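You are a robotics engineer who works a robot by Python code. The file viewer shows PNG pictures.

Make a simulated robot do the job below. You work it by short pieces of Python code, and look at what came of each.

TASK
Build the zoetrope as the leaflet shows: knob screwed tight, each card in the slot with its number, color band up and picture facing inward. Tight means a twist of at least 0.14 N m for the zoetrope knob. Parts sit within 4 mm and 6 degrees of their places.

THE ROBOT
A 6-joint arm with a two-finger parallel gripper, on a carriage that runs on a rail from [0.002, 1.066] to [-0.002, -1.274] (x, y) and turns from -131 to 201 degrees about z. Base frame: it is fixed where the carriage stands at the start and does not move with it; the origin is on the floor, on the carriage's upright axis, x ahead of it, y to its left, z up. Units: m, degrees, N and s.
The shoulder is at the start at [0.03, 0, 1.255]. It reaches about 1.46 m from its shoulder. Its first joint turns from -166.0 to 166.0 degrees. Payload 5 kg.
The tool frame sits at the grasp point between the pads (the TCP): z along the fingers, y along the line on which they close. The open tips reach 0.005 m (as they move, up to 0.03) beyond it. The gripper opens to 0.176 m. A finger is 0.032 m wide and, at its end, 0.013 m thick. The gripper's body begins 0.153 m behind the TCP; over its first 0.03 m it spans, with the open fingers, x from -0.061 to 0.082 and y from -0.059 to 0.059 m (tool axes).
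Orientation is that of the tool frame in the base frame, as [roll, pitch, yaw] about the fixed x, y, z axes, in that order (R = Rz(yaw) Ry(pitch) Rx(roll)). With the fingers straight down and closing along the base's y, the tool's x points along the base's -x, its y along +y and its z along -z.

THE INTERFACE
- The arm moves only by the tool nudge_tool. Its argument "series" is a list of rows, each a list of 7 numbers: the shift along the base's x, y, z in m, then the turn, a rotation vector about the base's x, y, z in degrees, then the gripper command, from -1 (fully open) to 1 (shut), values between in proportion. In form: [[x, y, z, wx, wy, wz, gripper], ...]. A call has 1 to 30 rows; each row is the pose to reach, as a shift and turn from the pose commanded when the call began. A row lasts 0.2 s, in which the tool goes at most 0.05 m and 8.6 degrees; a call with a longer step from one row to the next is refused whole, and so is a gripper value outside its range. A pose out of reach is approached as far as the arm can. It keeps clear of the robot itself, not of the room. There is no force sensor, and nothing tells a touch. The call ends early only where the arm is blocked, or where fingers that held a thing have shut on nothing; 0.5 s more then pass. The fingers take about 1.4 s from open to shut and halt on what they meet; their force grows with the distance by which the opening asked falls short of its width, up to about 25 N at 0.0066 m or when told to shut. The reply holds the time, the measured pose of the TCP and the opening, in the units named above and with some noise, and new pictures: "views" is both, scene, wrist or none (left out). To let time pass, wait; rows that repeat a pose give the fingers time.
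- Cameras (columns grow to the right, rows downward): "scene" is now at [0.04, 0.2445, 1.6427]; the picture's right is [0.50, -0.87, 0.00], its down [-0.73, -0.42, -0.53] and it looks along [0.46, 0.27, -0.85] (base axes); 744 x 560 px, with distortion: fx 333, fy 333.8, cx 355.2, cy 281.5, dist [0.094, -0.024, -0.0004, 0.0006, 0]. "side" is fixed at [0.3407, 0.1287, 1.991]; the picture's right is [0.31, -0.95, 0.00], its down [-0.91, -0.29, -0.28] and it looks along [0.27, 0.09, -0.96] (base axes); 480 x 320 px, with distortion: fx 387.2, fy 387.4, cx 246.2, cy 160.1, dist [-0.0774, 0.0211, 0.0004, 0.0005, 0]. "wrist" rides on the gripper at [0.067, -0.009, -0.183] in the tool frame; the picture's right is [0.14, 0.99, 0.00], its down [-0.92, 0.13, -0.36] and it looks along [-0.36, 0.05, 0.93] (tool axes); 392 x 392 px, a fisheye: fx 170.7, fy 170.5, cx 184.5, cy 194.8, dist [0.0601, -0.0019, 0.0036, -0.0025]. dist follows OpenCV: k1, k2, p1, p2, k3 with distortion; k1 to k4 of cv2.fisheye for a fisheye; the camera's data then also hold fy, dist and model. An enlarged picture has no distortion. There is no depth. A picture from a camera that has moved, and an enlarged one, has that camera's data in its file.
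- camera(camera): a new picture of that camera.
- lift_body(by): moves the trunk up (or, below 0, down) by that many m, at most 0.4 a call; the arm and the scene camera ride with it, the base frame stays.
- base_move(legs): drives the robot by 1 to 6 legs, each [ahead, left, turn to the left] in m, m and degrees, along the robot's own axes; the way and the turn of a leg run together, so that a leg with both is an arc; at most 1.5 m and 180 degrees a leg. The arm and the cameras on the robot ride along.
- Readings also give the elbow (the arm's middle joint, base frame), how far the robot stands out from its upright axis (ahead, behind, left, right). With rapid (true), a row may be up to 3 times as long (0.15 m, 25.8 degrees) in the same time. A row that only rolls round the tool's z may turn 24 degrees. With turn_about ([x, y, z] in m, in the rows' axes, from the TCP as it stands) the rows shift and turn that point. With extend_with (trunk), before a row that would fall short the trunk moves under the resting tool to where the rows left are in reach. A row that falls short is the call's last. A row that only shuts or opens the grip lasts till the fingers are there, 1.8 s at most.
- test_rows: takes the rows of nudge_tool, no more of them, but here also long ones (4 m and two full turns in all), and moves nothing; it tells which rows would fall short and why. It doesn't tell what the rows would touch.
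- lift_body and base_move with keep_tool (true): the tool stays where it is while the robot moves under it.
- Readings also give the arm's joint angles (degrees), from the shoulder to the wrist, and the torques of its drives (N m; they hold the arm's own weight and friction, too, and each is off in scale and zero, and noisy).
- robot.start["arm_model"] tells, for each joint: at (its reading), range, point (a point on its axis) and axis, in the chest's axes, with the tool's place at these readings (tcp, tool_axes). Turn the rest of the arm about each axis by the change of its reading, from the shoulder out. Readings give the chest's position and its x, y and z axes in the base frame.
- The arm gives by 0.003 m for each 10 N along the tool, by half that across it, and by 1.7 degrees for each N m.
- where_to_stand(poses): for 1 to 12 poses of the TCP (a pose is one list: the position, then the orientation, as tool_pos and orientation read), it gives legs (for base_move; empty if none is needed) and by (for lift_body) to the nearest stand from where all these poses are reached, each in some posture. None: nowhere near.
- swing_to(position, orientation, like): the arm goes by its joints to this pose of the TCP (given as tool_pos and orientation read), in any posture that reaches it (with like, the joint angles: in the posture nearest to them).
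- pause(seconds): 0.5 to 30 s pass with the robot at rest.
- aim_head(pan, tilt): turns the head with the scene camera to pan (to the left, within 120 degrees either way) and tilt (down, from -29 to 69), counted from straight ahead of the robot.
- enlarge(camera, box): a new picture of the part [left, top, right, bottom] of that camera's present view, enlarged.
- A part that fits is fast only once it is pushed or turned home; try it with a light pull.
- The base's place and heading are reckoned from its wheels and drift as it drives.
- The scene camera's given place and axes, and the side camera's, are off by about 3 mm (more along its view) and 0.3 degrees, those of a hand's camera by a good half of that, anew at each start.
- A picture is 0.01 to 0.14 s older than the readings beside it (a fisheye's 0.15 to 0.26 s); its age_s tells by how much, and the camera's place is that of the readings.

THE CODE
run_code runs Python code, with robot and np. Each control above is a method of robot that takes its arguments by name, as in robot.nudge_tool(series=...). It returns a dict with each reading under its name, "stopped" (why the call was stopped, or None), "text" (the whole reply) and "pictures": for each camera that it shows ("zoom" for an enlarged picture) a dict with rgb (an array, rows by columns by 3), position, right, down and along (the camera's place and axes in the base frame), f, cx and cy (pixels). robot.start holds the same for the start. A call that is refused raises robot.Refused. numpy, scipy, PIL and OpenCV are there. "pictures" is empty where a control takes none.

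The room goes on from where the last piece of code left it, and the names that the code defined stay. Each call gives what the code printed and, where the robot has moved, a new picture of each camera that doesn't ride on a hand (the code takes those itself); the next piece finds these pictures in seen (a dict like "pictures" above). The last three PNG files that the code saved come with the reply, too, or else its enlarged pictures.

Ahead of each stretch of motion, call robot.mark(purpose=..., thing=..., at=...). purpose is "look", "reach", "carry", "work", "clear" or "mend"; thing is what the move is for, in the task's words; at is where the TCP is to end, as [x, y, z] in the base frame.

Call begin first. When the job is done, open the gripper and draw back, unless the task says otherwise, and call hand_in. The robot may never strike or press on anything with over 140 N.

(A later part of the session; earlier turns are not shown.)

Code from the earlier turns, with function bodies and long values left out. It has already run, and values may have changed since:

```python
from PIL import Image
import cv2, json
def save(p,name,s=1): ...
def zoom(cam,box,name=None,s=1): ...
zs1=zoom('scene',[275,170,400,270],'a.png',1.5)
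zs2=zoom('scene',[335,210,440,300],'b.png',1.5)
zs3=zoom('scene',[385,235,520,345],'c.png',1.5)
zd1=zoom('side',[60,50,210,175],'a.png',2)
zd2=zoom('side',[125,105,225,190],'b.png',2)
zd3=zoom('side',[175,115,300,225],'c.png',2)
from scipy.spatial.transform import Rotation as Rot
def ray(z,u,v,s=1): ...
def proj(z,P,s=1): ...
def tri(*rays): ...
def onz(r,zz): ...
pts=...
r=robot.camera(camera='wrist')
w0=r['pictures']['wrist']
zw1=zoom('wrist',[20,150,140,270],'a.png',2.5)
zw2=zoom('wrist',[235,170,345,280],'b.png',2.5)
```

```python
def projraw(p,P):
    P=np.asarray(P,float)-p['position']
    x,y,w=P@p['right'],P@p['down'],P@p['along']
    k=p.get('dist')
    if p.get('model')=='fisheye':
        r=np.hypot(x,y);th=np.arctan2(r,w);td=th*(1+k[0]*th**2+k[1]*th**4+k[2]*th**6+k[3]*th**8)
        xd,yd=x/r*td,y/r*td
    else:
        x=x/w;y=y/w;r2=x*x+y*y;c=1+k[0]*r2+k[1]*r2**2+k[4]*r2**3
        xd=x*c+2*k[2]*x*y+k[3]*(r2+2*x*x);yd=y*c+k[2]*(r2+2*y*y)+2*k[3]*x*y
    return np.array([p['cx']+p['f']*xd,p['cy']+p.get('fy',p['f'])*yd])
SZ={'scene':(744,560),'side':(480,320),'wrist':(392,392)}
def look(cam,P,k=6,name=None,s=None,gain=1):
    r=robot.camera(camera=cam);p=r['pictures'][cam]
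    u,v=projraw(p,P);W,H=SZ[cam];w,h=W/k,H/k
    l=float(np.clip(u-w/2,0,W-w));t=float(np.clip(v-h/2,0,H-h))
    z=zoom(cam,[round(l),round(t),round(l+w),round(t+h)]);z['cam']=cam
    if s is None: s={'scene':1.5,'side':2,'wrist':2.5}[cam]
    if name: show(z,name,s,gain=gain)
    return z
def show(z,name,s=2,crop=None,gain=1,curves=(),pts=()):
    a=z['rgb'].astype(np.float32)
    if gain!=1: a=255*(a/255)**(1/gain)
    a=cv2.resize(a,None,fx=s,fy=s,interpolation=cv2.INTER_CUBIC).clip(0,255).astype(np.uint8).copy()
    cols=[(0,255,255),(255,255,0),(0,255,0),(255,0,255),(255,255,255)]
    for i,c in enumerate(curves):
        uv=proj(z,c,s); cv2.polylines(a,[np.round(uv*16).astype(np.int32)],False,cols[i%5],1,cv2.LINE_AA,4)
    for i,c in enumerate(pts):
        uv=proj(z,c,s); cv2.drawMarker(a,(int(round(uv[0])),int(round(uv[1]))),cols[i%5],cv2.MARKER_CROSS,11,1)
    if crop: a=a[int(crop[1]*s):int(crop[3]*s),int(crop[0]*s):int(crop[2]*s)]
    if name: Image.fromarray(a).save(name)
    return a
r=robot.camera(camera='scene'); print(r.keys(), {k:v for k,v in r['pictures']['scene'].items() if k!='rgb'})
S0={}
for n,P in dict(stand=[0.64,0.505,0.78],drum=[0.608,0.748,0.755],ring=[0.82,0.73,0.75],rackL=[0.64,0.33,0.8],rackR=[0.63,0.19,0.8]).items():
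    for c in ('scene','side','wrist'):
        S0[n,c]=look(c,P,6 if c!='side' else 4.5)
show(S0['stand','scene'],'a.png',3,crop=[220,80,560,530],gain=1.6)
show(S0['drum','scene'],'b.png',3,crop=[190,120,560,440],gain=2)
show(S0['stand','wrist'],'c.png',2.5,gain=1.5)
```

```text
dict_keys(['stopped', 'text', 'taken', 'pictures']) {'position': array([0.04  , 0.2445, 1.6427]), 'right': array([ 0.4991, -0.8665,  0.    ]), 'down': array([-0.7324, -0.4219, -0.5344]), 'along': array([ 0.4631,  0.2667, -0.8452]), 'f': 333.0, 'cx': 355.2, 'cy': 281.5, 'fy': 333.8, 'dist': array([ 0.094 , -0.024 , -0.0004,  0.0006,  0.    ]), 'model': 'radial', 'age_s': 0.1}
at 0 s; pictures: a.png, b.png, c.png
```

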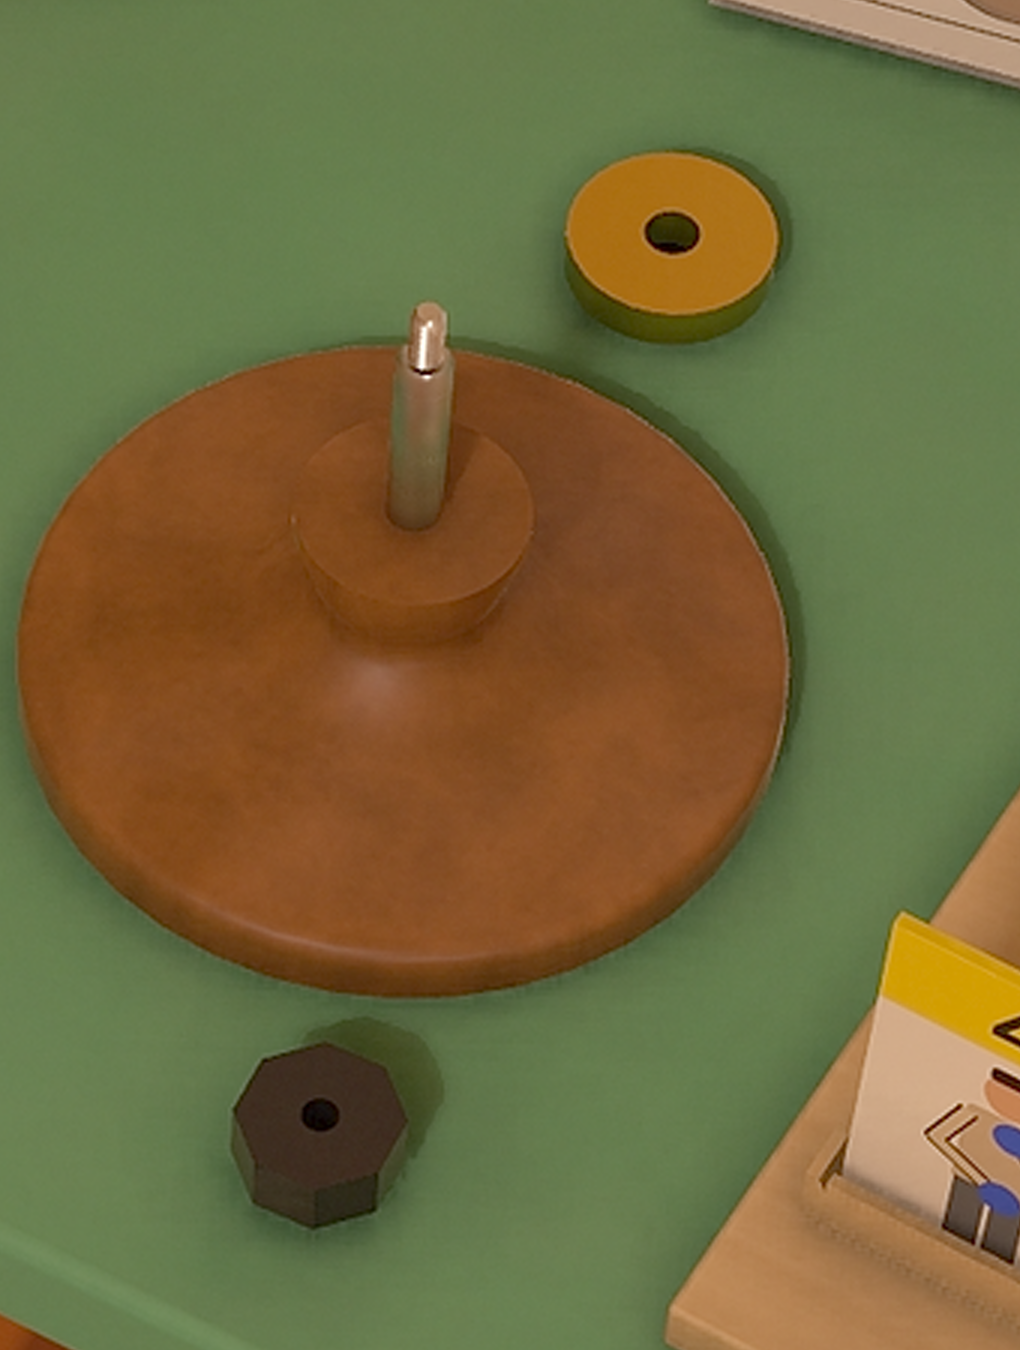

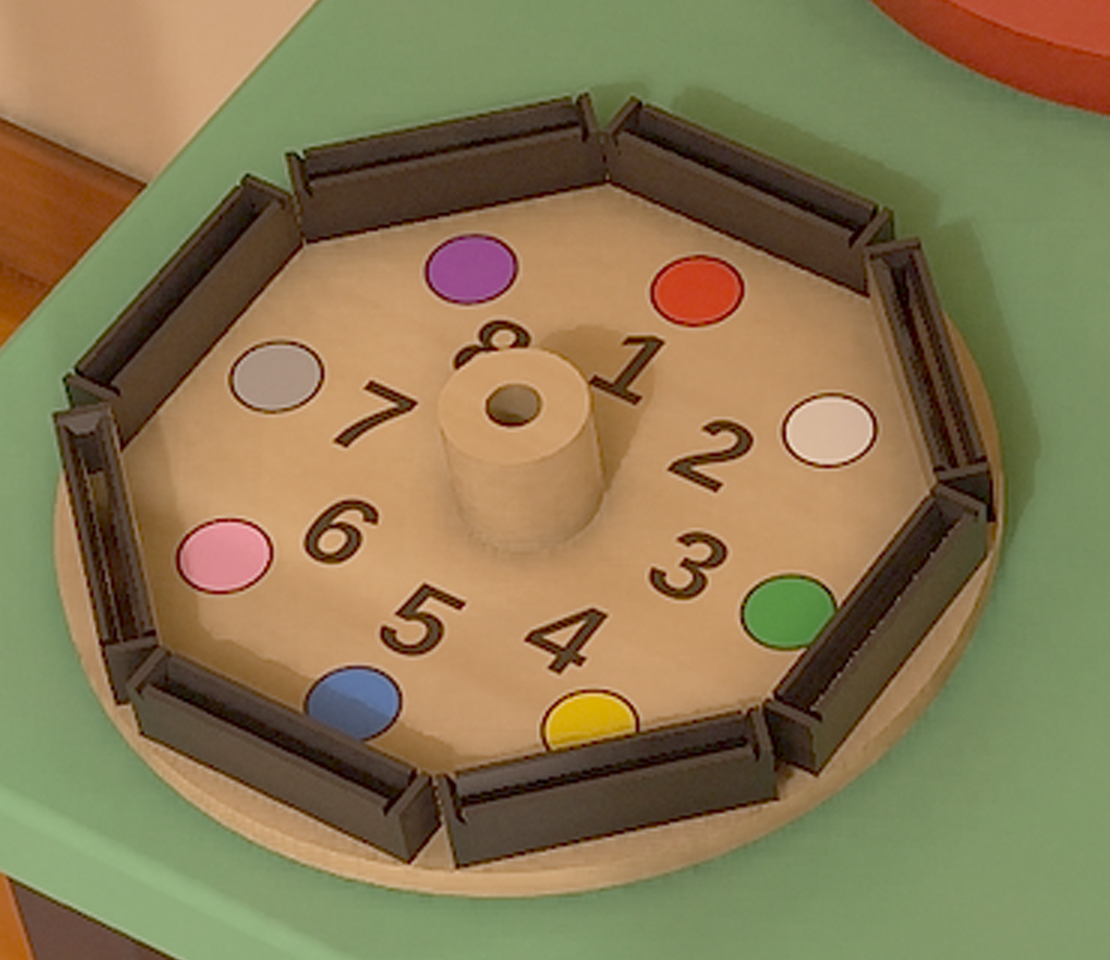

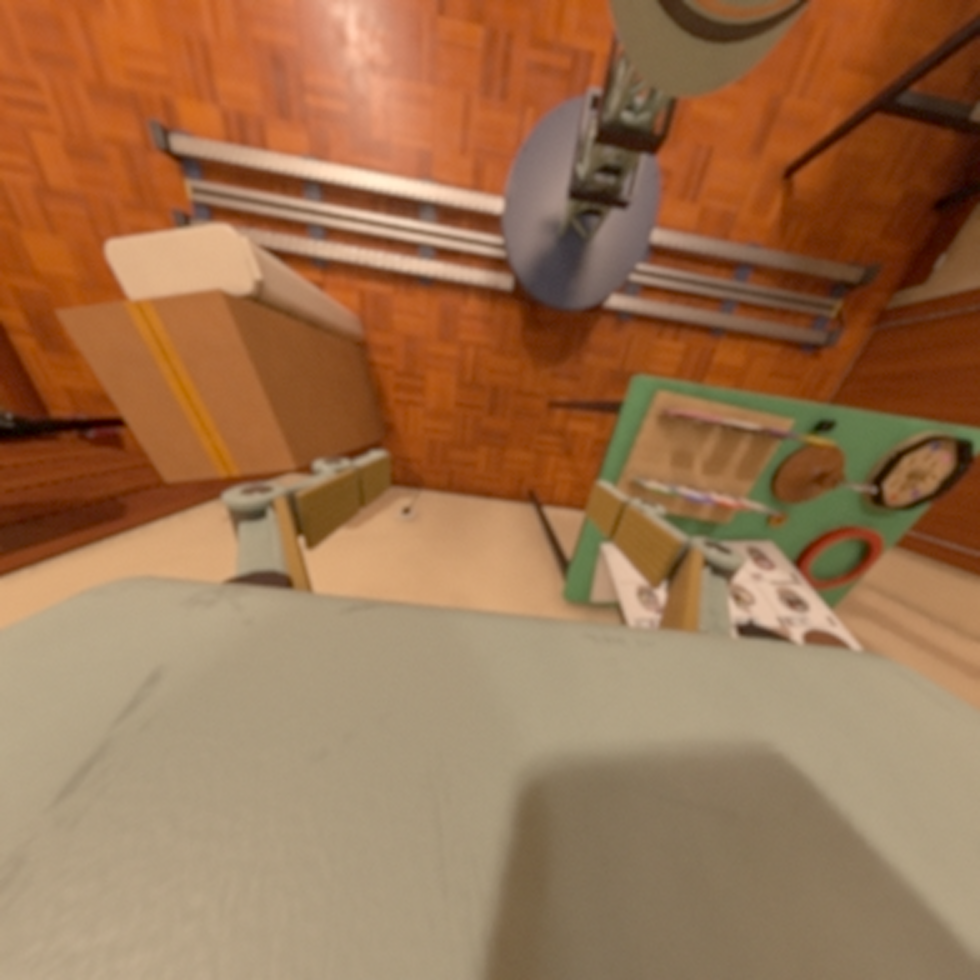

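```python
for n,P in dict(stand=[0.64,0.49,0.78],drum=[0.608,0.748,0.755],rackL=[0.64,0.33,0.8],rackR=[0.60,0.19,0.8]).items():
    print(n,projraw(w0,P))
    S0[n,'wrist']=look('wrist',P,9 if n!='drum' else 20)
    print(S0[n,'wrist']['f'],S0[n,'wrist']['cx'],S0[n,'wrist']['cy'])
show(S0['stand','wrist'],'a.png',2.5,gain=1.5)
show(S0['drum','wrist'],'b.png',2.5,gain=1.5)
show(S0['rackR','wrist'],'c.png',2.5,gain=1.5)
```

```text
stand [354.3261 186.5481]
580.3 -641.8 241.1
drum [379.0967 186.8453]
180.9 3.8 387.8
rackL [334.3389 181.4943]
729.4 -652.7 277.2
rackR [310.1009 162.1642]
851.4 -575.9 405.8
at 0 s; pictures: a.png, b.png, c.png
```

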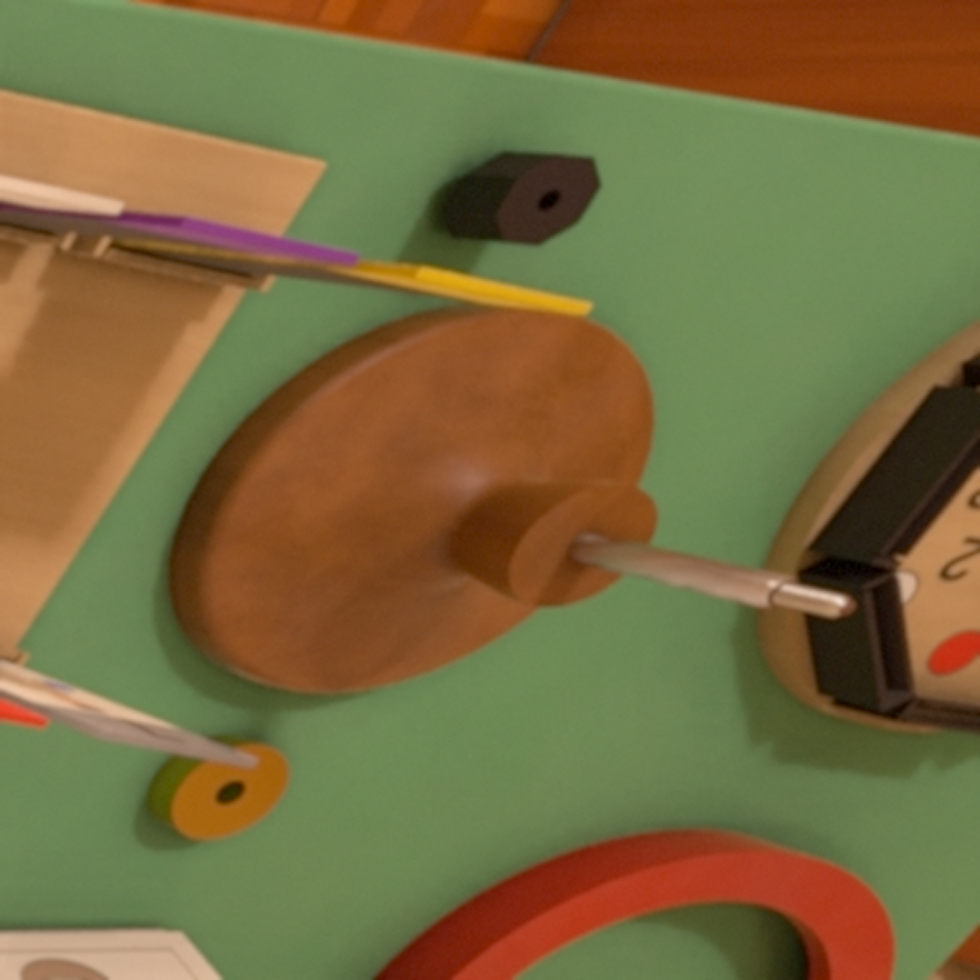

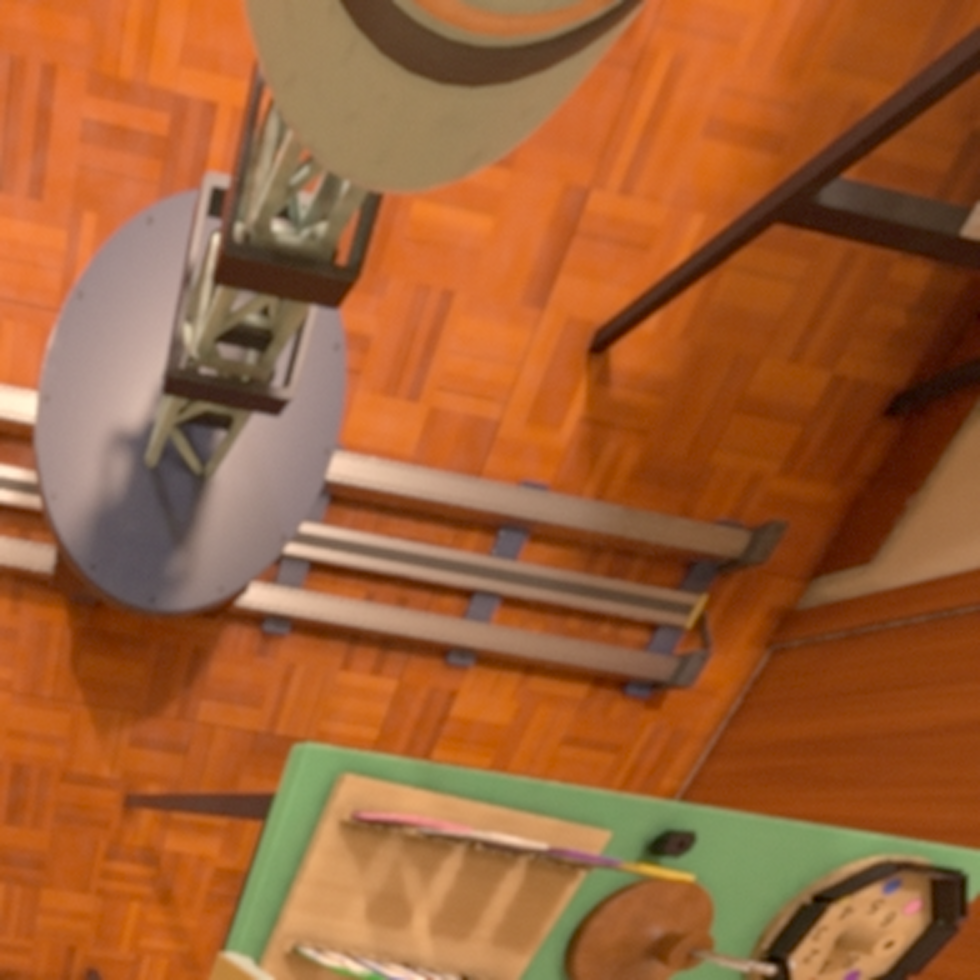

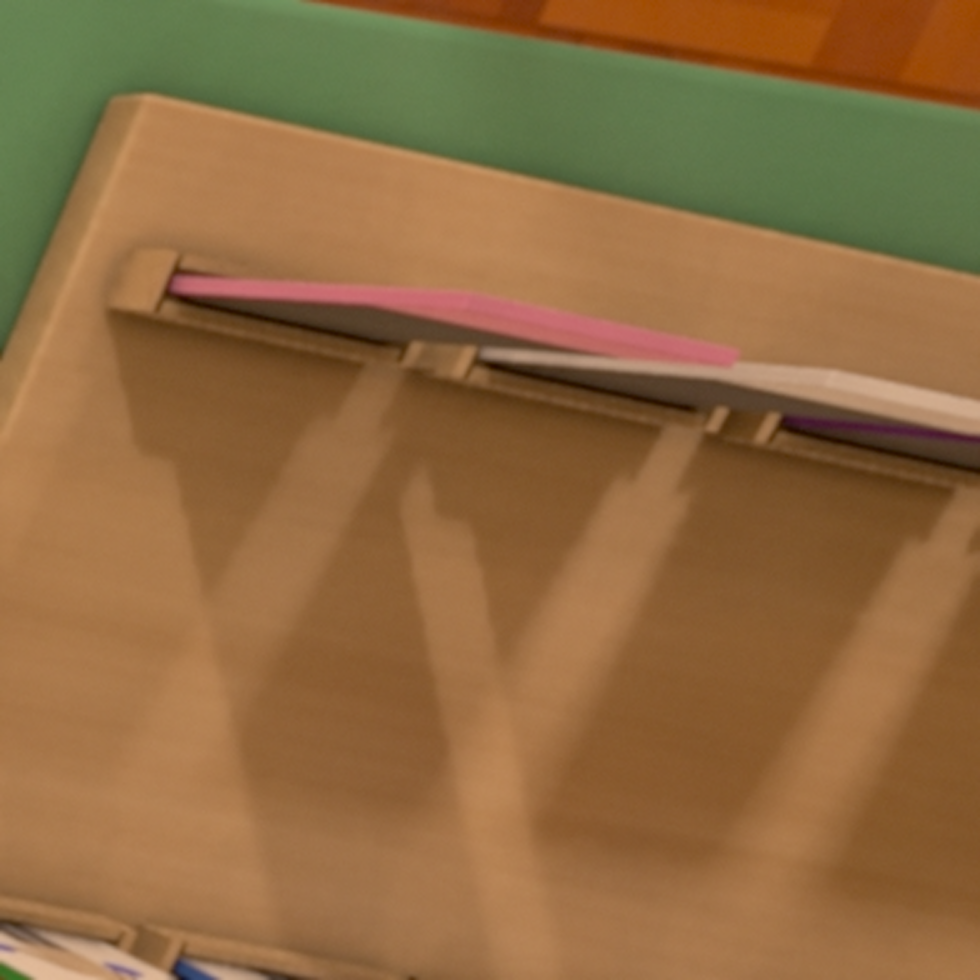

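```python
A=S0['stand','scene'];W=S0['stand','wrist']
def rc(z,u,v,s,crop): return ray(z,u+crop[0]*s,v+crop[1]*s,s)
for n,a,w,d in [('washer',(672,232),(230,792),(498,109)),('knob',(320,1113),(548,200),(402,561)),('tip',(430,309),(850,605),(366,262)),('d1',None,(958,653),None),('rack1',(667,1309),(327,163),(552,611))]:
    if a is None: print(n,*tri(ray(zs1,404,468,1.5),ray(W,*w,2.5),ray(zd1,340,380,2)));continue
    print(n,*tri(rc(A,*a,3,(220,80)),ray(W,*w,2.5)),*tri(rc(A,*a,3,(220,80)),ray(W,*w,2.5),ray(zd2,*d,2)))
# finger tips in tool frame
def Rof(o): return Rot.from_euler('xyz',o,degrees=True).as_matrix()
st=robot.start;Rt=Rof(st['orientation']);pt=np.array(st['tool_pos'])
def totool(r,R,p): return R.T@(r[0]-p),R.T@r[1]
def onax(r,i,val): o,d=r; return o+d*(val-o[i])/d[i]
for z,u,v,sy in [(zw1,832,234,-1),(zw1,836,362,-1),(zw1,728,283,-1),(zw1,742,435,-1),(zw2,140,213,1),(zw2,101,335,1),(zw2,249,286,1),(zw2,193,435,1)]:
    r=totool(ray(z,u,v,2.5),Rt,pt);print(onax(r,1,sy*0.088))
for z,u,v in [(zw1,622,267),(zw1,337,371),(zw2,352,300),(zw2,624,473)]:
    r=totool(ray(z,u,v,2.5),Rt,pt);print('joint',onax(r,0,0.018))
zL=zoom('scene',[385,115,570,260]);zLd=zoom('side',[160,10,330,125],'a.png',2)
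show(S0['ring','scene'],'b.png',3,crop=[180,130,560,430],gain=1.8)
show(S0['rackL','scene'],'c.png',2,gain=1.5)
```

```text
washer [0.7534 0.518  0.7634] [np.float64(2.58), np.float64(2.58)] [0.7524 0.514  0.7653] [np.float64(3.97), np.float64(3.13), np.float64(3.84)]
knob [0.5393 0.4785 0.7732] [np.float64(1.81), np.float64(1.81)] [0.5392 0.4753 0.7746] [np.float64(3.08), np.float64(2.46), np.float64(3.33)]
tip [0.6393 0.5155 0.86  ] [np.float64(2.09), np.float64(2.09)] [0.6391 0.5118 0.8613] [np.float64(3.68), np.float64(2.57), np.float64(3.71)]
d1 [0.6627 0.7422 0.7643] [np.float64(4.42), np.float64(3.83), np.float64(3.6)]
rack1 [0.5379 0.411  0.7663] [np.float64(1.65), np.float64(1.65)] [0.5385 0.4077 0.7677] [np.float64(3.56), np.float64(2.17), np.float64(3.98)]
[ 0.0152 -0.088   0.0029]
[-0.0157 -0.088   0.0036]
[ 0.0161 -0.088  -0.0408]
[-0.014  -0.088  -0.0395]
[0.0142 0.088  0.0043]
[-0.0159  0.088   0.004 ]
[ 0.016   0.088  -0.0391]
[-0.0145  0.088  -0.0394]
joint [ 0.018  -0.103  -0.0452]
joint [ 0.018  -0.1046 -0.0933]
joint [ 0.018   0.1019 -0.045 ]
joint [ 0.018   0.1031 -0.0934]
at 0 s; pictures: a.png, b.png, c.png
```

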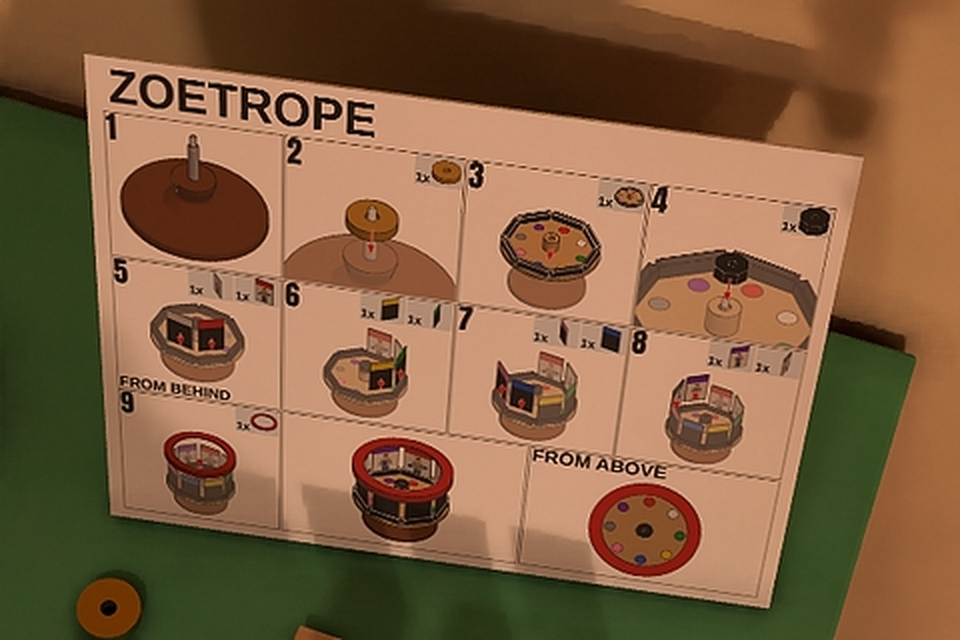

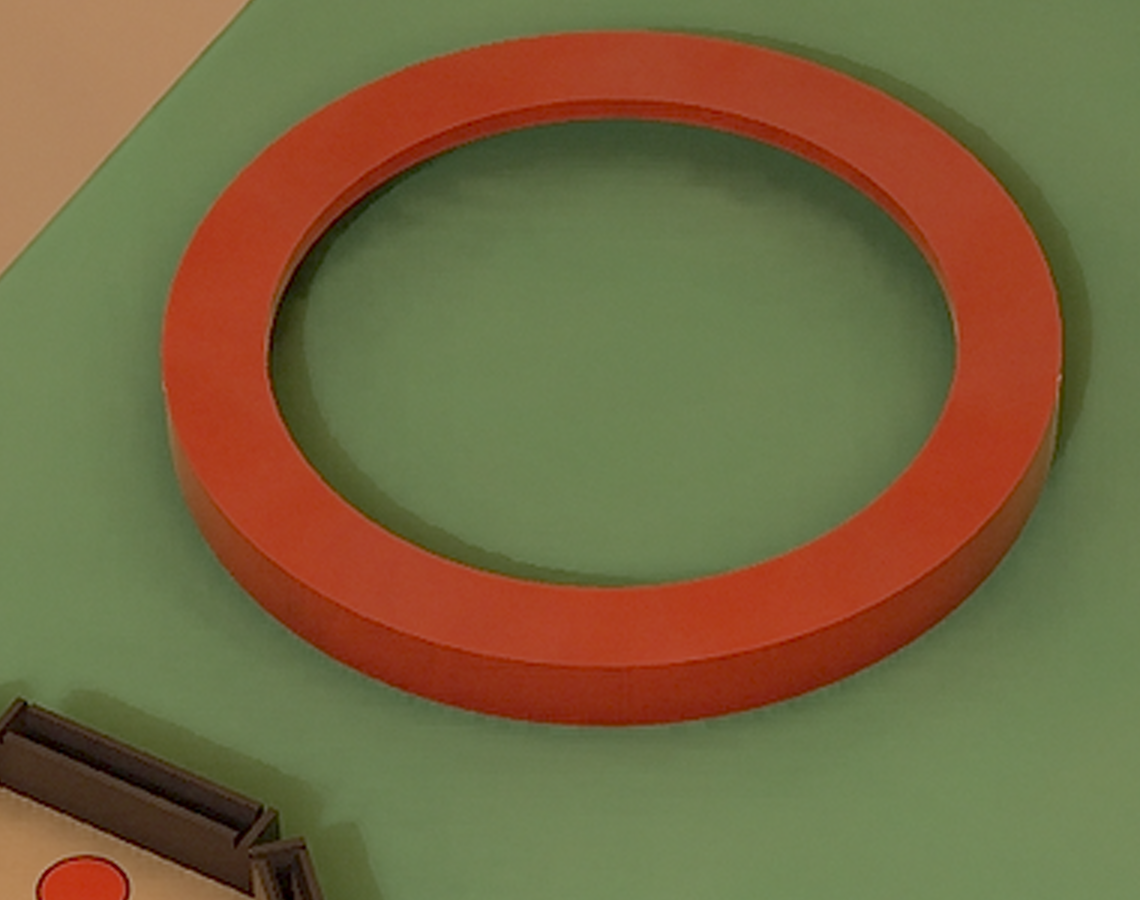

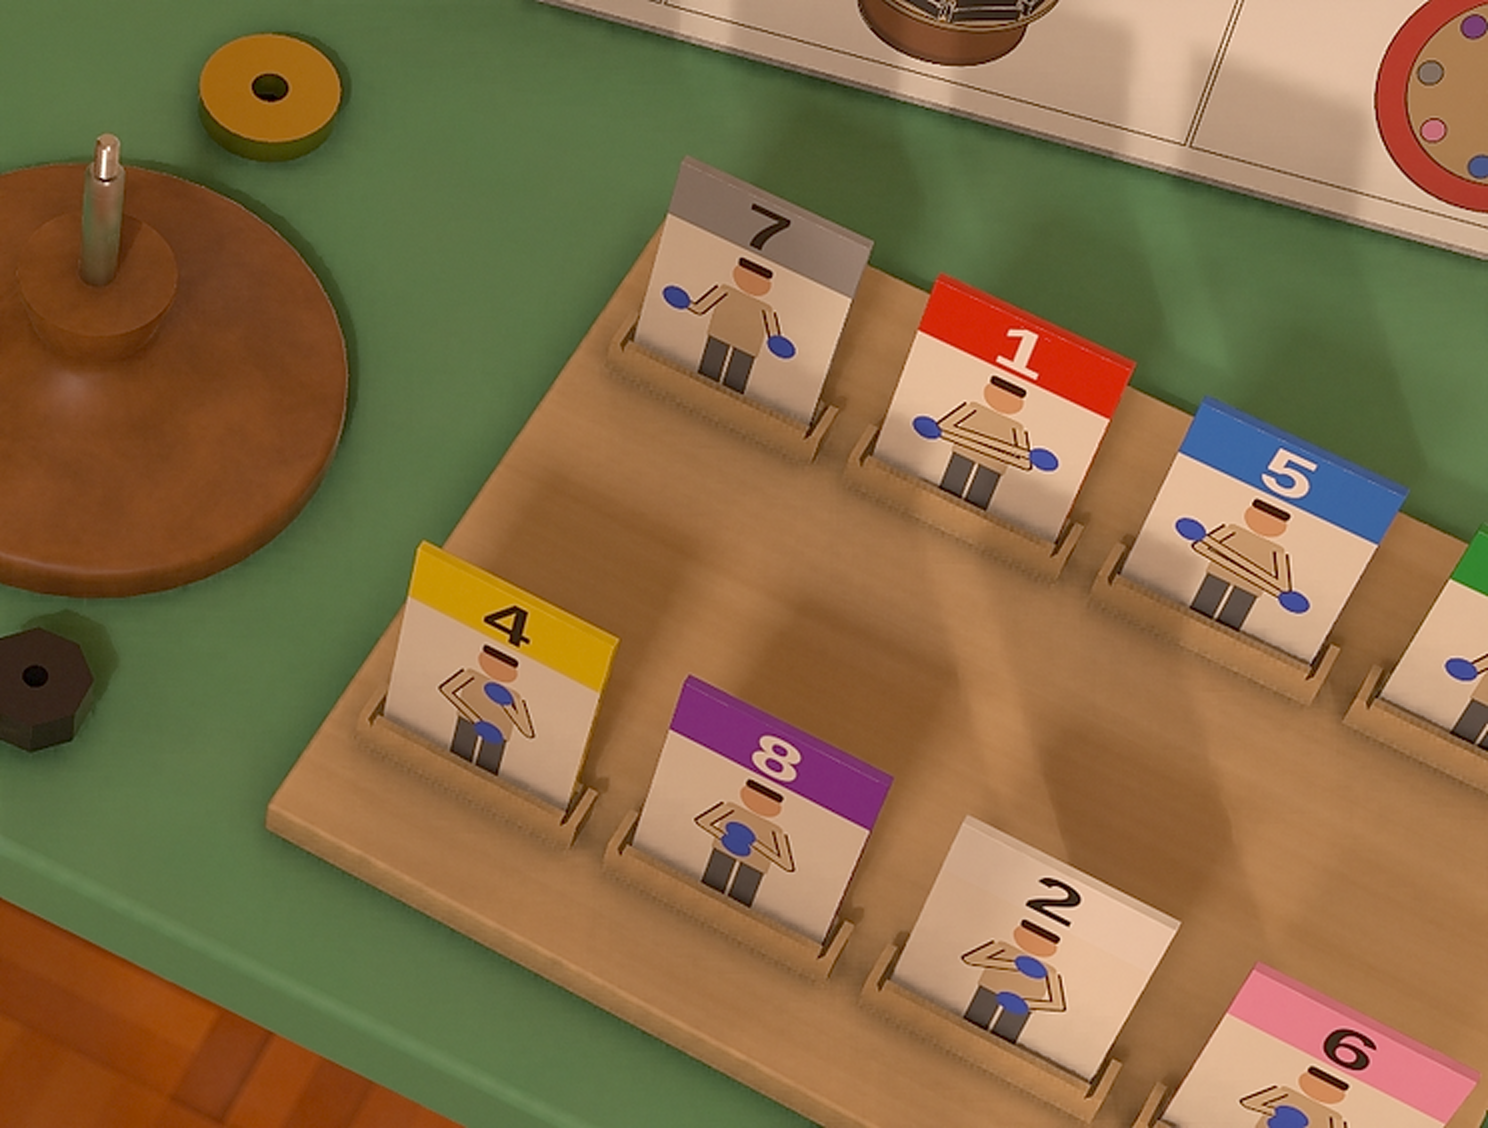

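```python
for a,b in [((133,41),(84,55)),((696,162),(863,157)),((47,404),(110,515)),((527,534),(768,607))]:
    print('leaf',*tri(ray(zL,*a),ray(zLd,*b,2)))
def circfit(P):
    P=np.array(P);x,y=P[:,0],P[:,1]
    c=np.linalg.lstsq(np.c_[2*x,2*y,np.ones(len(x))],x*x+y*y,rcond=None)[0]
    return np.array([c[0],c[1],np.sqrt(c[2]+c[0]**2+c[1]**2)])
def zat(r,xy):
    o,d=r;t=((np.array(xy)-o[:2])@d[:2])/(d[:2]@d[:2]);return (o+t*d)[2]
cr=(220,80)
print('washer',circfit([onz(rc(A,u,v,3,cr),0.7634) for u,v in [(566,233),(779,235),(672,152),(672,315)]]))
print('washer hole',circfit([onz(rc(A,u,v,3,cr),0.7634) for u,v in [(644,232),(700,232),(672,211),(672,254)]]))
p=onz(rc(A,672,315,3,cr),0.7634);print('washer bottom',zat(rc(A,668,343,3,cr),p[:2]))
K=[onz(rc(A,u,v,3,cr),0.7732) for u,v in [(326,1041),(385,1064),(409,1118),(379,1171),(316,1187),(255,1165),(232,1110),(261,1059)]]
c=circfit(K);print('knob',c,[round(np.degrees(np.arctan2(k[1]-c[1],k[0]-c[0])),1) for k in K],zat(rc(A,314,1228,3,cr),K[4][:2]))
print('knob hole',np.linalg.norm(onz(rc(A,302,1113,3,cr),0.7732)-onz(rc(A,339,1113,3,cr),0.7732)))
sx=[0.6393,0.5155]
print('ped top',zat(rc(A,413,510,3,cr),sx),'shoulder',zat(rc(A,426,360,3,cr),sx))
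print('dia',np.linalg.norm(onz(rc(A,392,440,3,cr),0.825)-onz(rc(A,447,444,3,cr),0.825)),np.linalg.norm(onz(rc(A,410,335,3,cr),0.855)-onz(rc(A,445,338,3,cr),0.855)),np.linalg.norm(onz(rc(A,292,510,3,cr),0.80)-onz(rc(A,534,510,3,cr),0.80)),np.linalg.norm(onz(rc(A,17,650,3,cr),0.76)-onz(rc(A,790,650,3,cr),0.76)))
B=S0['ring','scene'];cr=(180,130)
print('ring out',circfit([onz(rc(B,u,v,3,cr),0.768) for u,v in [(162,345),(1063,345),(612,30),(612,666)]]),'in',circfit([onz(rc(B,u,v,3,cr),0.768) for u,v in [(267,345),(959,345),(612,99),(612,587)]]))
p=onz(rc(B,612,666,3,cr),0.768);print(zat(rc(B,612,725,3,cr),p[:2]));p=onz(rc(B,612,99,3,cr),0.768);print(zat(rc(B,612,119,3,cr),p[:2]))
D=S0['drum','scene'];cr=(190,120)
dots=[onz(rc(D,u,v,3,cr),0.7595) for u,v in [(697,290),(829,430),(789,612),(591,728),(353,704),(225,556),(277,376),(471,269)]]
c=circfit(dots);print('dots',c,[round(np.degrees(np.arctan2(k[1]-c[1],k[0]-c[0])),1) for k in dots])
hz=zat(rc(D,514,405,3,cr),c[:2]);print('hub top',hz,np.linalg.norm(onz(rc(D,438,405,3,cr),hz)-onz(rc(D,591,405,3,cr),hz)),np.linalg.norm(onz(rc(D,486,405,3,cr),hz)-onz(rc(D,542,405,3,cr),hz)))
print('disc',circfit([onz(rc(D,u,v,3,cr),0.7595) for u,v in [(53,520),(1003,490),(500,873),(830,770)]]))
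p=onz(rc(D,500,873,3,cr),0.7595);print(zat(rc(D,500,897,3,cr),p[:2]))
for u,v in [(610,183),(305,243),(868,295),(458,867),(778,797),(410,862),(141,735),(815,774)]:
    p=onz(rc(D,u,v,3,cr),0.7595);print(p[:2]-c[:2],np.linalg.norm(p[:2]-c[:2]))
p=onz(rc(D,458,867,3,cr),0.7595);print(zat(rc(D,452,812,3,cr),p[:2]))
```

```text
leaf [0.9694 0.5645 1.0107] [np.float64(3.06), np.float64(3.06)]
leaf [1.0359 0.1454 1.0136] [np.float64(3.61), np.float64(3.61)]
leaf [0.8183 0.5388 0.7503] [np.float64(2.09), np.float64(2.09)]
leaf [0.8868 0.1218 0.7517] [np.float64(3.99), np.float64(3.99)]
washer [0.75   0.5166 0.0202]
washer hole [0.75   0.5167 0.0053]
washer bottom 0.7551692204537196
knob [0.5373 0.4774 0.015 ] [np.float64(24.8), np.float64(-18.3), np.float64(-63.3), np.float64(-109.9), np.float64(-154.3), np.float64(162.1), np.float64(117.0), np.float64(71.7)] 0.7597928409251019
knob hole 0.006309108498152037
ped top 0.8019972909382532 shoulder 0.8433650578483068
dia 0.009498556020856403 0.0058995756175741765 0.042691048318550945 0.14063443873187864
ring out [0.836  0.7294 0.0925] in [0.836  0.7293 0.071 ]
0.7513288639033221
0.7625923375872358
dots [0.603  0.7455 0.0581] [np.float64(0.3), np.float64(-44.7), np.float64(-89.8), np.float64(-134.7), np.float64(-179.9), np.float64(135.3), np.float64(90.2), np.float64(45.3)]
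hub top 0.7845613887826258 0.02836015961155415 0.010380189138869407
disc [0.6035 0.7459 0.0894]
0.7524050926940936
[0.0729 0.0303] 0.0789225985322855
[0.0303 0.073 ] 0.07899177689256336
[ 0.0736 -0.029 ] 0.07911769583166639
[-0.0793 -0.038 ] 0.08788333174414674
[-0.037  -0.0796] 0.08780239872425126
[-0.0827 -0.0298] 0.0878742543778127
[-0.0835  0.0295] 0.0885279914580841
[-0.0292 -0.0826] 0.08764988898946609
0.7757466507427112
at 0 s; pictures: none, as the robot has not moved
```

```python
R0=np.diag([-1.,1,-1])
def Rz(a): return Rot.from_euler('z',a,degrees=True).as_matrix()
C={'p':np.array([0.6542,-0.194,1.0678]),'yaw':0.0,'tilt':np.zeros(2),'gap':0.176}
LOG=[];last=robot.start
def gcmd(gap): return float(np.clip(1-2*gap/0.176,-1,1))
def Rcmd(yaw,tilt): return Rot.from_rotvec([tilt[0],tilt[1],0],degrees=True).as_matrix()@Rz(yaw)
def mkrows(poses):
    Rc=Rcmd(C['yaw'],C['tilt']);rows=[];prev=np.zeros(3)
    for p,yaw,tilt,gap in poses:
        rv=Rot.from_matrix(Rcmd(yaw,tilt)@Rc.T).as_rotvec(degrees=True)
        n=np.linalg.norm(rv)
        if n>1e-6:
            alt=rv*(n-360)/n
            if np.linalg.norm(alt-prev)<np.linalg.norm(rv-prev): rv=alt
        prev=rv
        rows.append([float(x) for x in (*(np.array(p)-C['p']),*rv,gcmd(gap))])
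    return rows
def state(r):
    R=Rof(r['orientation']);M=R@R0.T;yaw=np.degrees(np.arctan2(M[1,0],M[0,0]))
    return np.array(r['tool_pos']),yaw,Rot.from_matrix(M@Rz(-yaw)).as_rotvec(degrees=True)[:2]
def report(r):
    p,yaw,t=state(r)
    print('t',r['clock'],'pos',p,'err mm',np.round((p-C['p'])*1000,1),'yaw %.1f'%yaw,'tilt',np.round(t,2),'gap',r['finger_gap'],'stopped',r['stopped'])
    print('  q',r['joint angles'],'tau',r['joint torques'],'chest',r['chest position'])
def send(poses,test=False,quiet=False):
    global last
    rows=mkrows(poses)
    if test: print(robot.test_rows(series=rows)['text']);return
    r=robot.nudge_tool(series=rows)
    p,yaw,tilt,gap=poses[-1];C.update(p=np.array(p,float),yaw=float(yaw),tilt=np.array(tilt,float),gap=gap)
    last=r;LOG.append((dict(C),{k:v for k,v in r.items() if k!='pictures'}))
    if not quiet: report(r)
    if r['stopped']: print(r['text'])
    return r
def plan(wps,v=0.042,w=8.0,acc=0.014,blend=0.03):
    # wps: dicts with p,yaw,tilt,gap (left out = unchanged); corners are rounded, ends eased
    cur=dict(C);X=[np.r_[cur['p'],cur['yaw'],cur['tilt'],cur['gap']]]
    for q in wps:
        cur={**cur,**q};X.append(np.r_[cur['p'],cur['yaw'],cur['tilt'],cur['gap']])
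    X=np.array(X,float)
    def ln(a,b): d=b-a;return max(np.linalg.norm(d[:3]),np.linalg.norm(d[3:6])*v/w,1e-6)
    P=[X[0]]
    for i in range(1,len(X)-1):
        b=wps[i-1].get('blend',blend)
        la,lb=ln(X[i-1],X[i]),ln(X[i],X[i+1])
        a=X[i]+(X[i-1]-X[i])*min(b/la,0.5 if i>1 else 0.9);c=X[i]+(X[i+1]-X[i])*min(b/lb,0.5 if i<len(X)-2 else 0.9)
        P+=[(1-t)**2*a+2*t*(1-t)*X[i]+t*t*c for t in np.linspace(0,1,15)]
    P.append(X[-1]);P=np.array(P)
    s=np.r_[0,np.cumsum([ln(a,b) for a,b in zip(P[:-1],P[1:])])];L=s[-1]
    vm=min(v,np.sqrt(L*acc));ta=vm/acc;T=L/vm+ta;n=max(1,int(np.ceil(T-1e-6)))
    out=[]
    for k in range(1,n+1):
        t=T*k/n
        d=0.5*acc*t*t if t<ta else (L-0.5*acc*(T-t)**2 if t>T-ta else vm*(t-ta/2))
        x=np.array([np.interp(d,s,P[:,j]) for j in range(7)]);out.append((x[:3],x[3],x[4:6],x[6]))
    return out
def go(*wps,test=False,**k): return send(plan(list(wps),**k),test=test)
def grip(gap): return send([(C['p'],C['yaw'],C['tilt'],gap)])
def shot(cam,P,k=6,name=None,s=None,gain=1.4):
    z=look(cam,P,k,name,s,gain);z['st']=len(LOG);z['tp']=np.array(last['tool_pos']);z['tR']=Rof(last['orientation']);z['gap']=last['finger_gap'];return z
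robot.mark(purpose='reach',thing='washer',at=[0.752,0.517,0.785])
go(dict(p=[0.715,0.25,0.99],gap=0.10))
V={}
r=robot.camera(camera='wrist');save(r['pictures']['wrist'],'a.png',2.5)
V['1stand']=shot('wrist',[0.63,0.50,0.79],4.5,'b.png')
V['1rack']=shot('wrist',[0.63,0.26,0.8],2.6,'c.png')
```

```text
t 3.3 pos [0.7155 0.2478 0.9906] err mm [ 0.5 -2.2  0.6] yaw -0.2 tilt [-0.5  0.3] gap 0.1017 stopped None
  q [-20.1, 41.4, 0.0, 109.6, -0.7, 29.4, 20.9] tau [-0.31, -45.83, 2.35, -10.43, -0.12, 0.28, 0.19] chest [0.0002, 0.0, 1.2563]
at 3 s; pictures: scene, side, a.png, b.png, c.png
```

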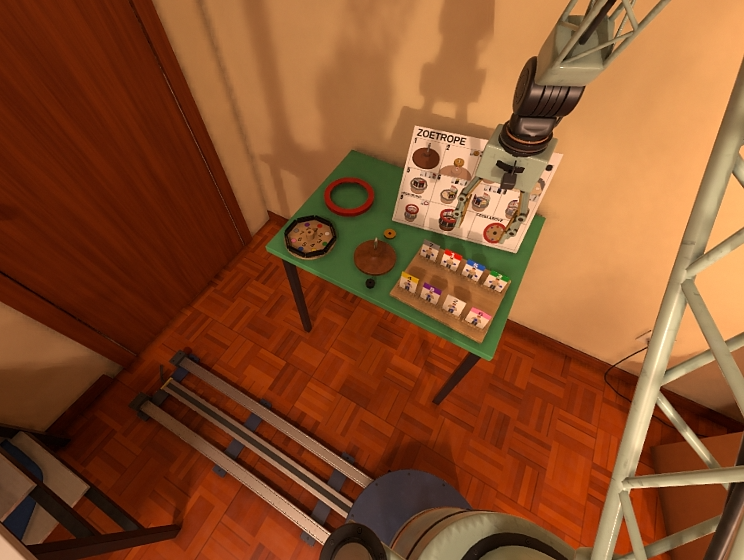

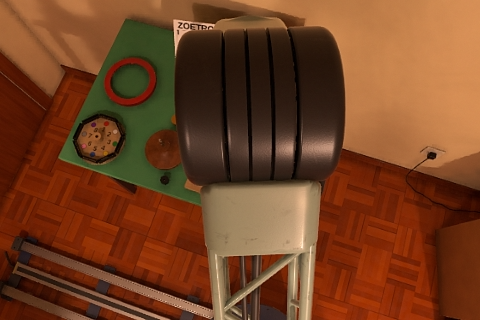

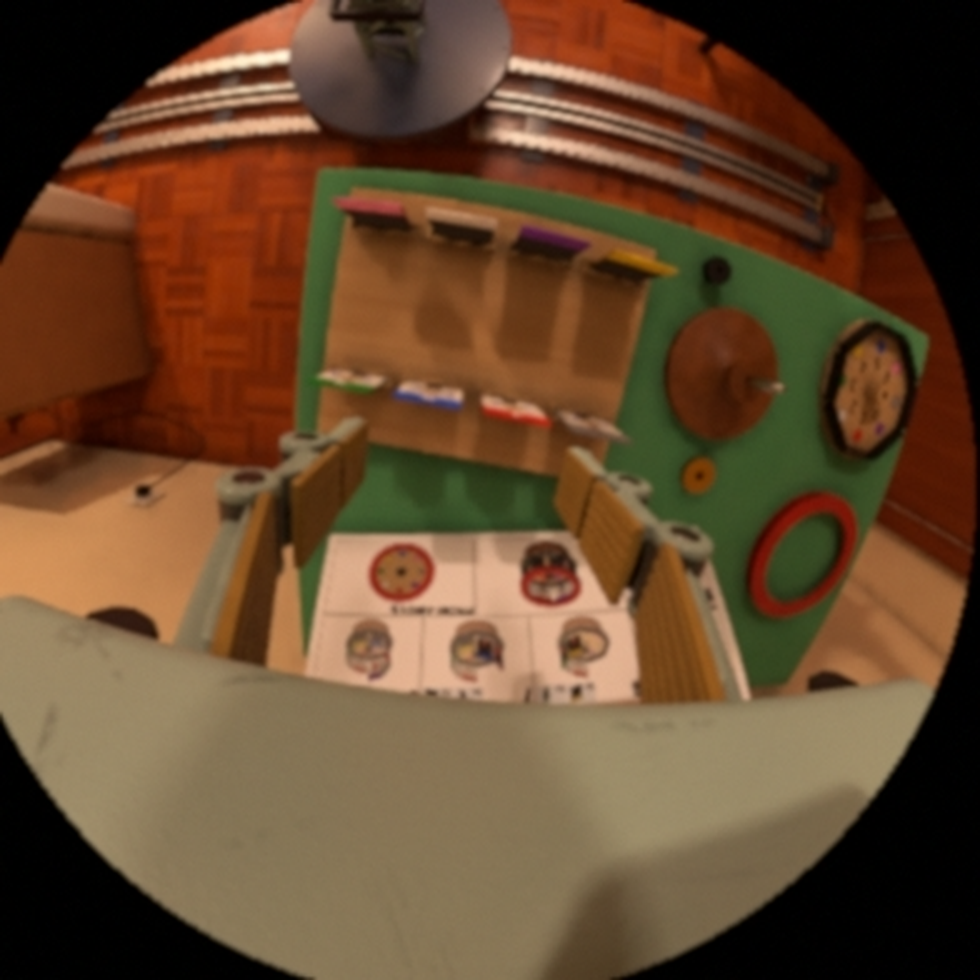

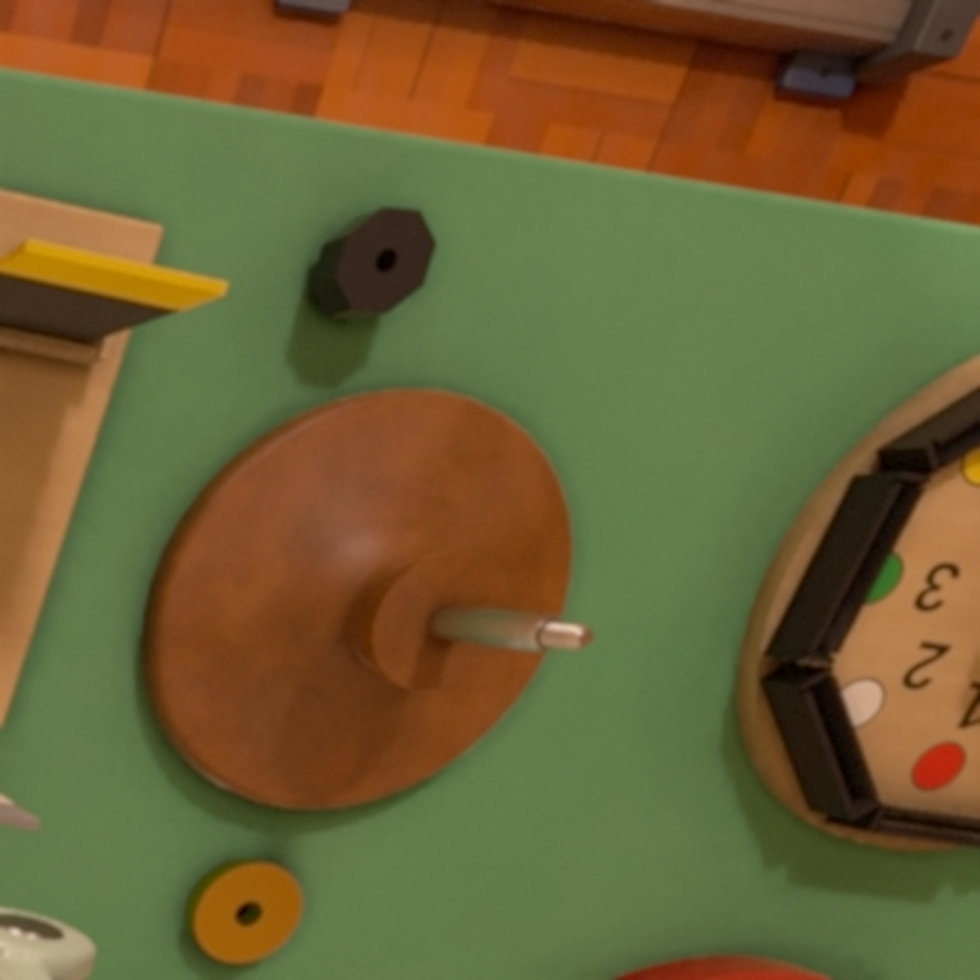

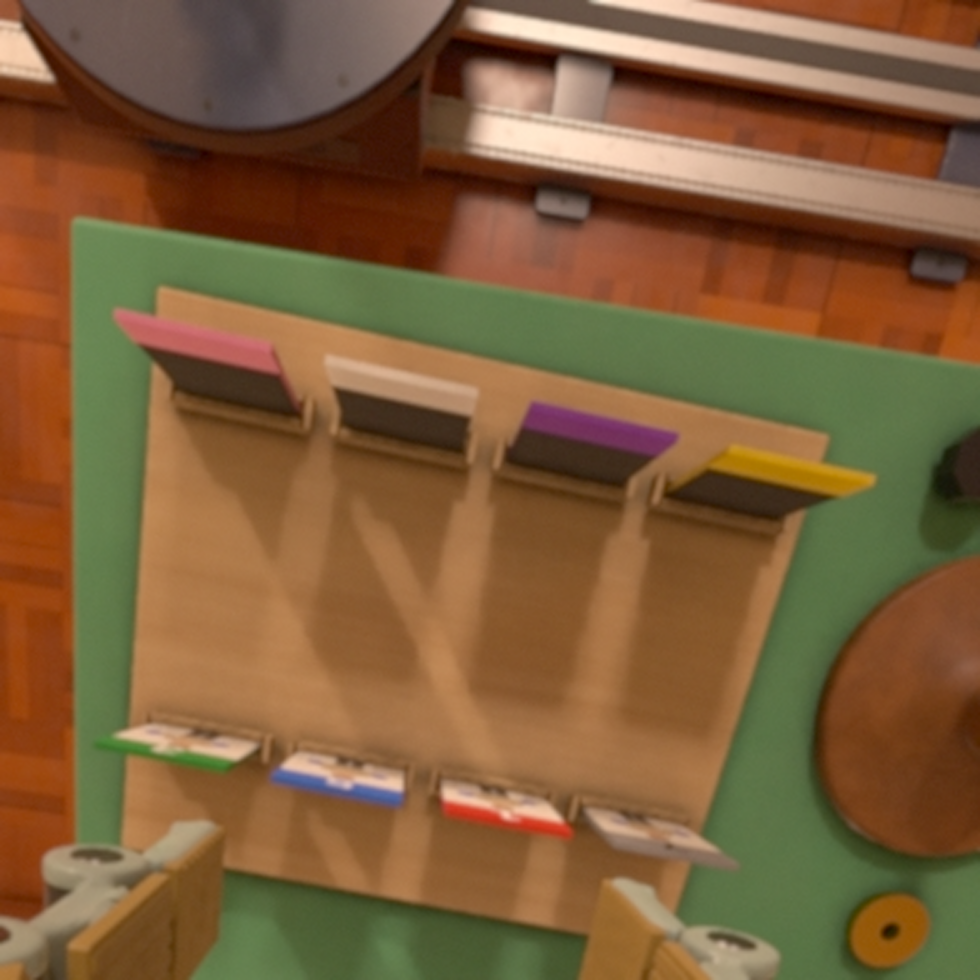

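```python
def tp(local): return np.array(last['tool_pos'])+Rof(last['orientation'])@np.array(local)
V['1drum']=shot('wrist',[0.61,0.74,0.76],9)
for n,P in dict(r62=[0.56,0.19,0.83],r84=[0.57,0.33,0.83],r35=[0.70,0.19,0.83],r17=[0.71,0.33,0.83]).items(): V['1'+n]=shot('wrist',P,5)
V['1fl']=shot('wrist',tp([0,-0.05,0.0]),6);V['1fr']=shot('wrist',tp([0,0.05,0.0]),6)
V['1sf']=shot('scene',tp([0,0,-0.02]),6)
V['1ring']=shot('wrist',[0.838,0.73,0.768],6)
go(dict(p=[0.748,0.49,0.925],gap=0.065,blend=0.06),dict(p=[0.752,0.517,0.86],gap=0.062))
V['2w']=shot('wrist',[0.752,0.517,0.80],4.5,'a.png')
V['2stand']=shot('wrist',[0.615,0.505,0.79],3.5,'b.png')
V['2drum']=shot('wrist',[0.606,0.747,0.765],4,'c.png')
```

```text
t 6.0 pos [0.7526 0.5166 0.8614] err mm [ 0.6 -0.4  1.4] yaw -0.1 tilt [-0.3 -0.1] gap 0.0622 stopped None
  q [-35.7, 58.9, 0.0, 85.9, -0.6, 35.3, 36.3] tau [0.47, -55.11, 1.82, -10.41, 0.07, 0.07, 0.44] chest [0.0001, -0.0001, 1.2563]
at 6 s; pictures: scene, side, a.png, b.png, c.png
```

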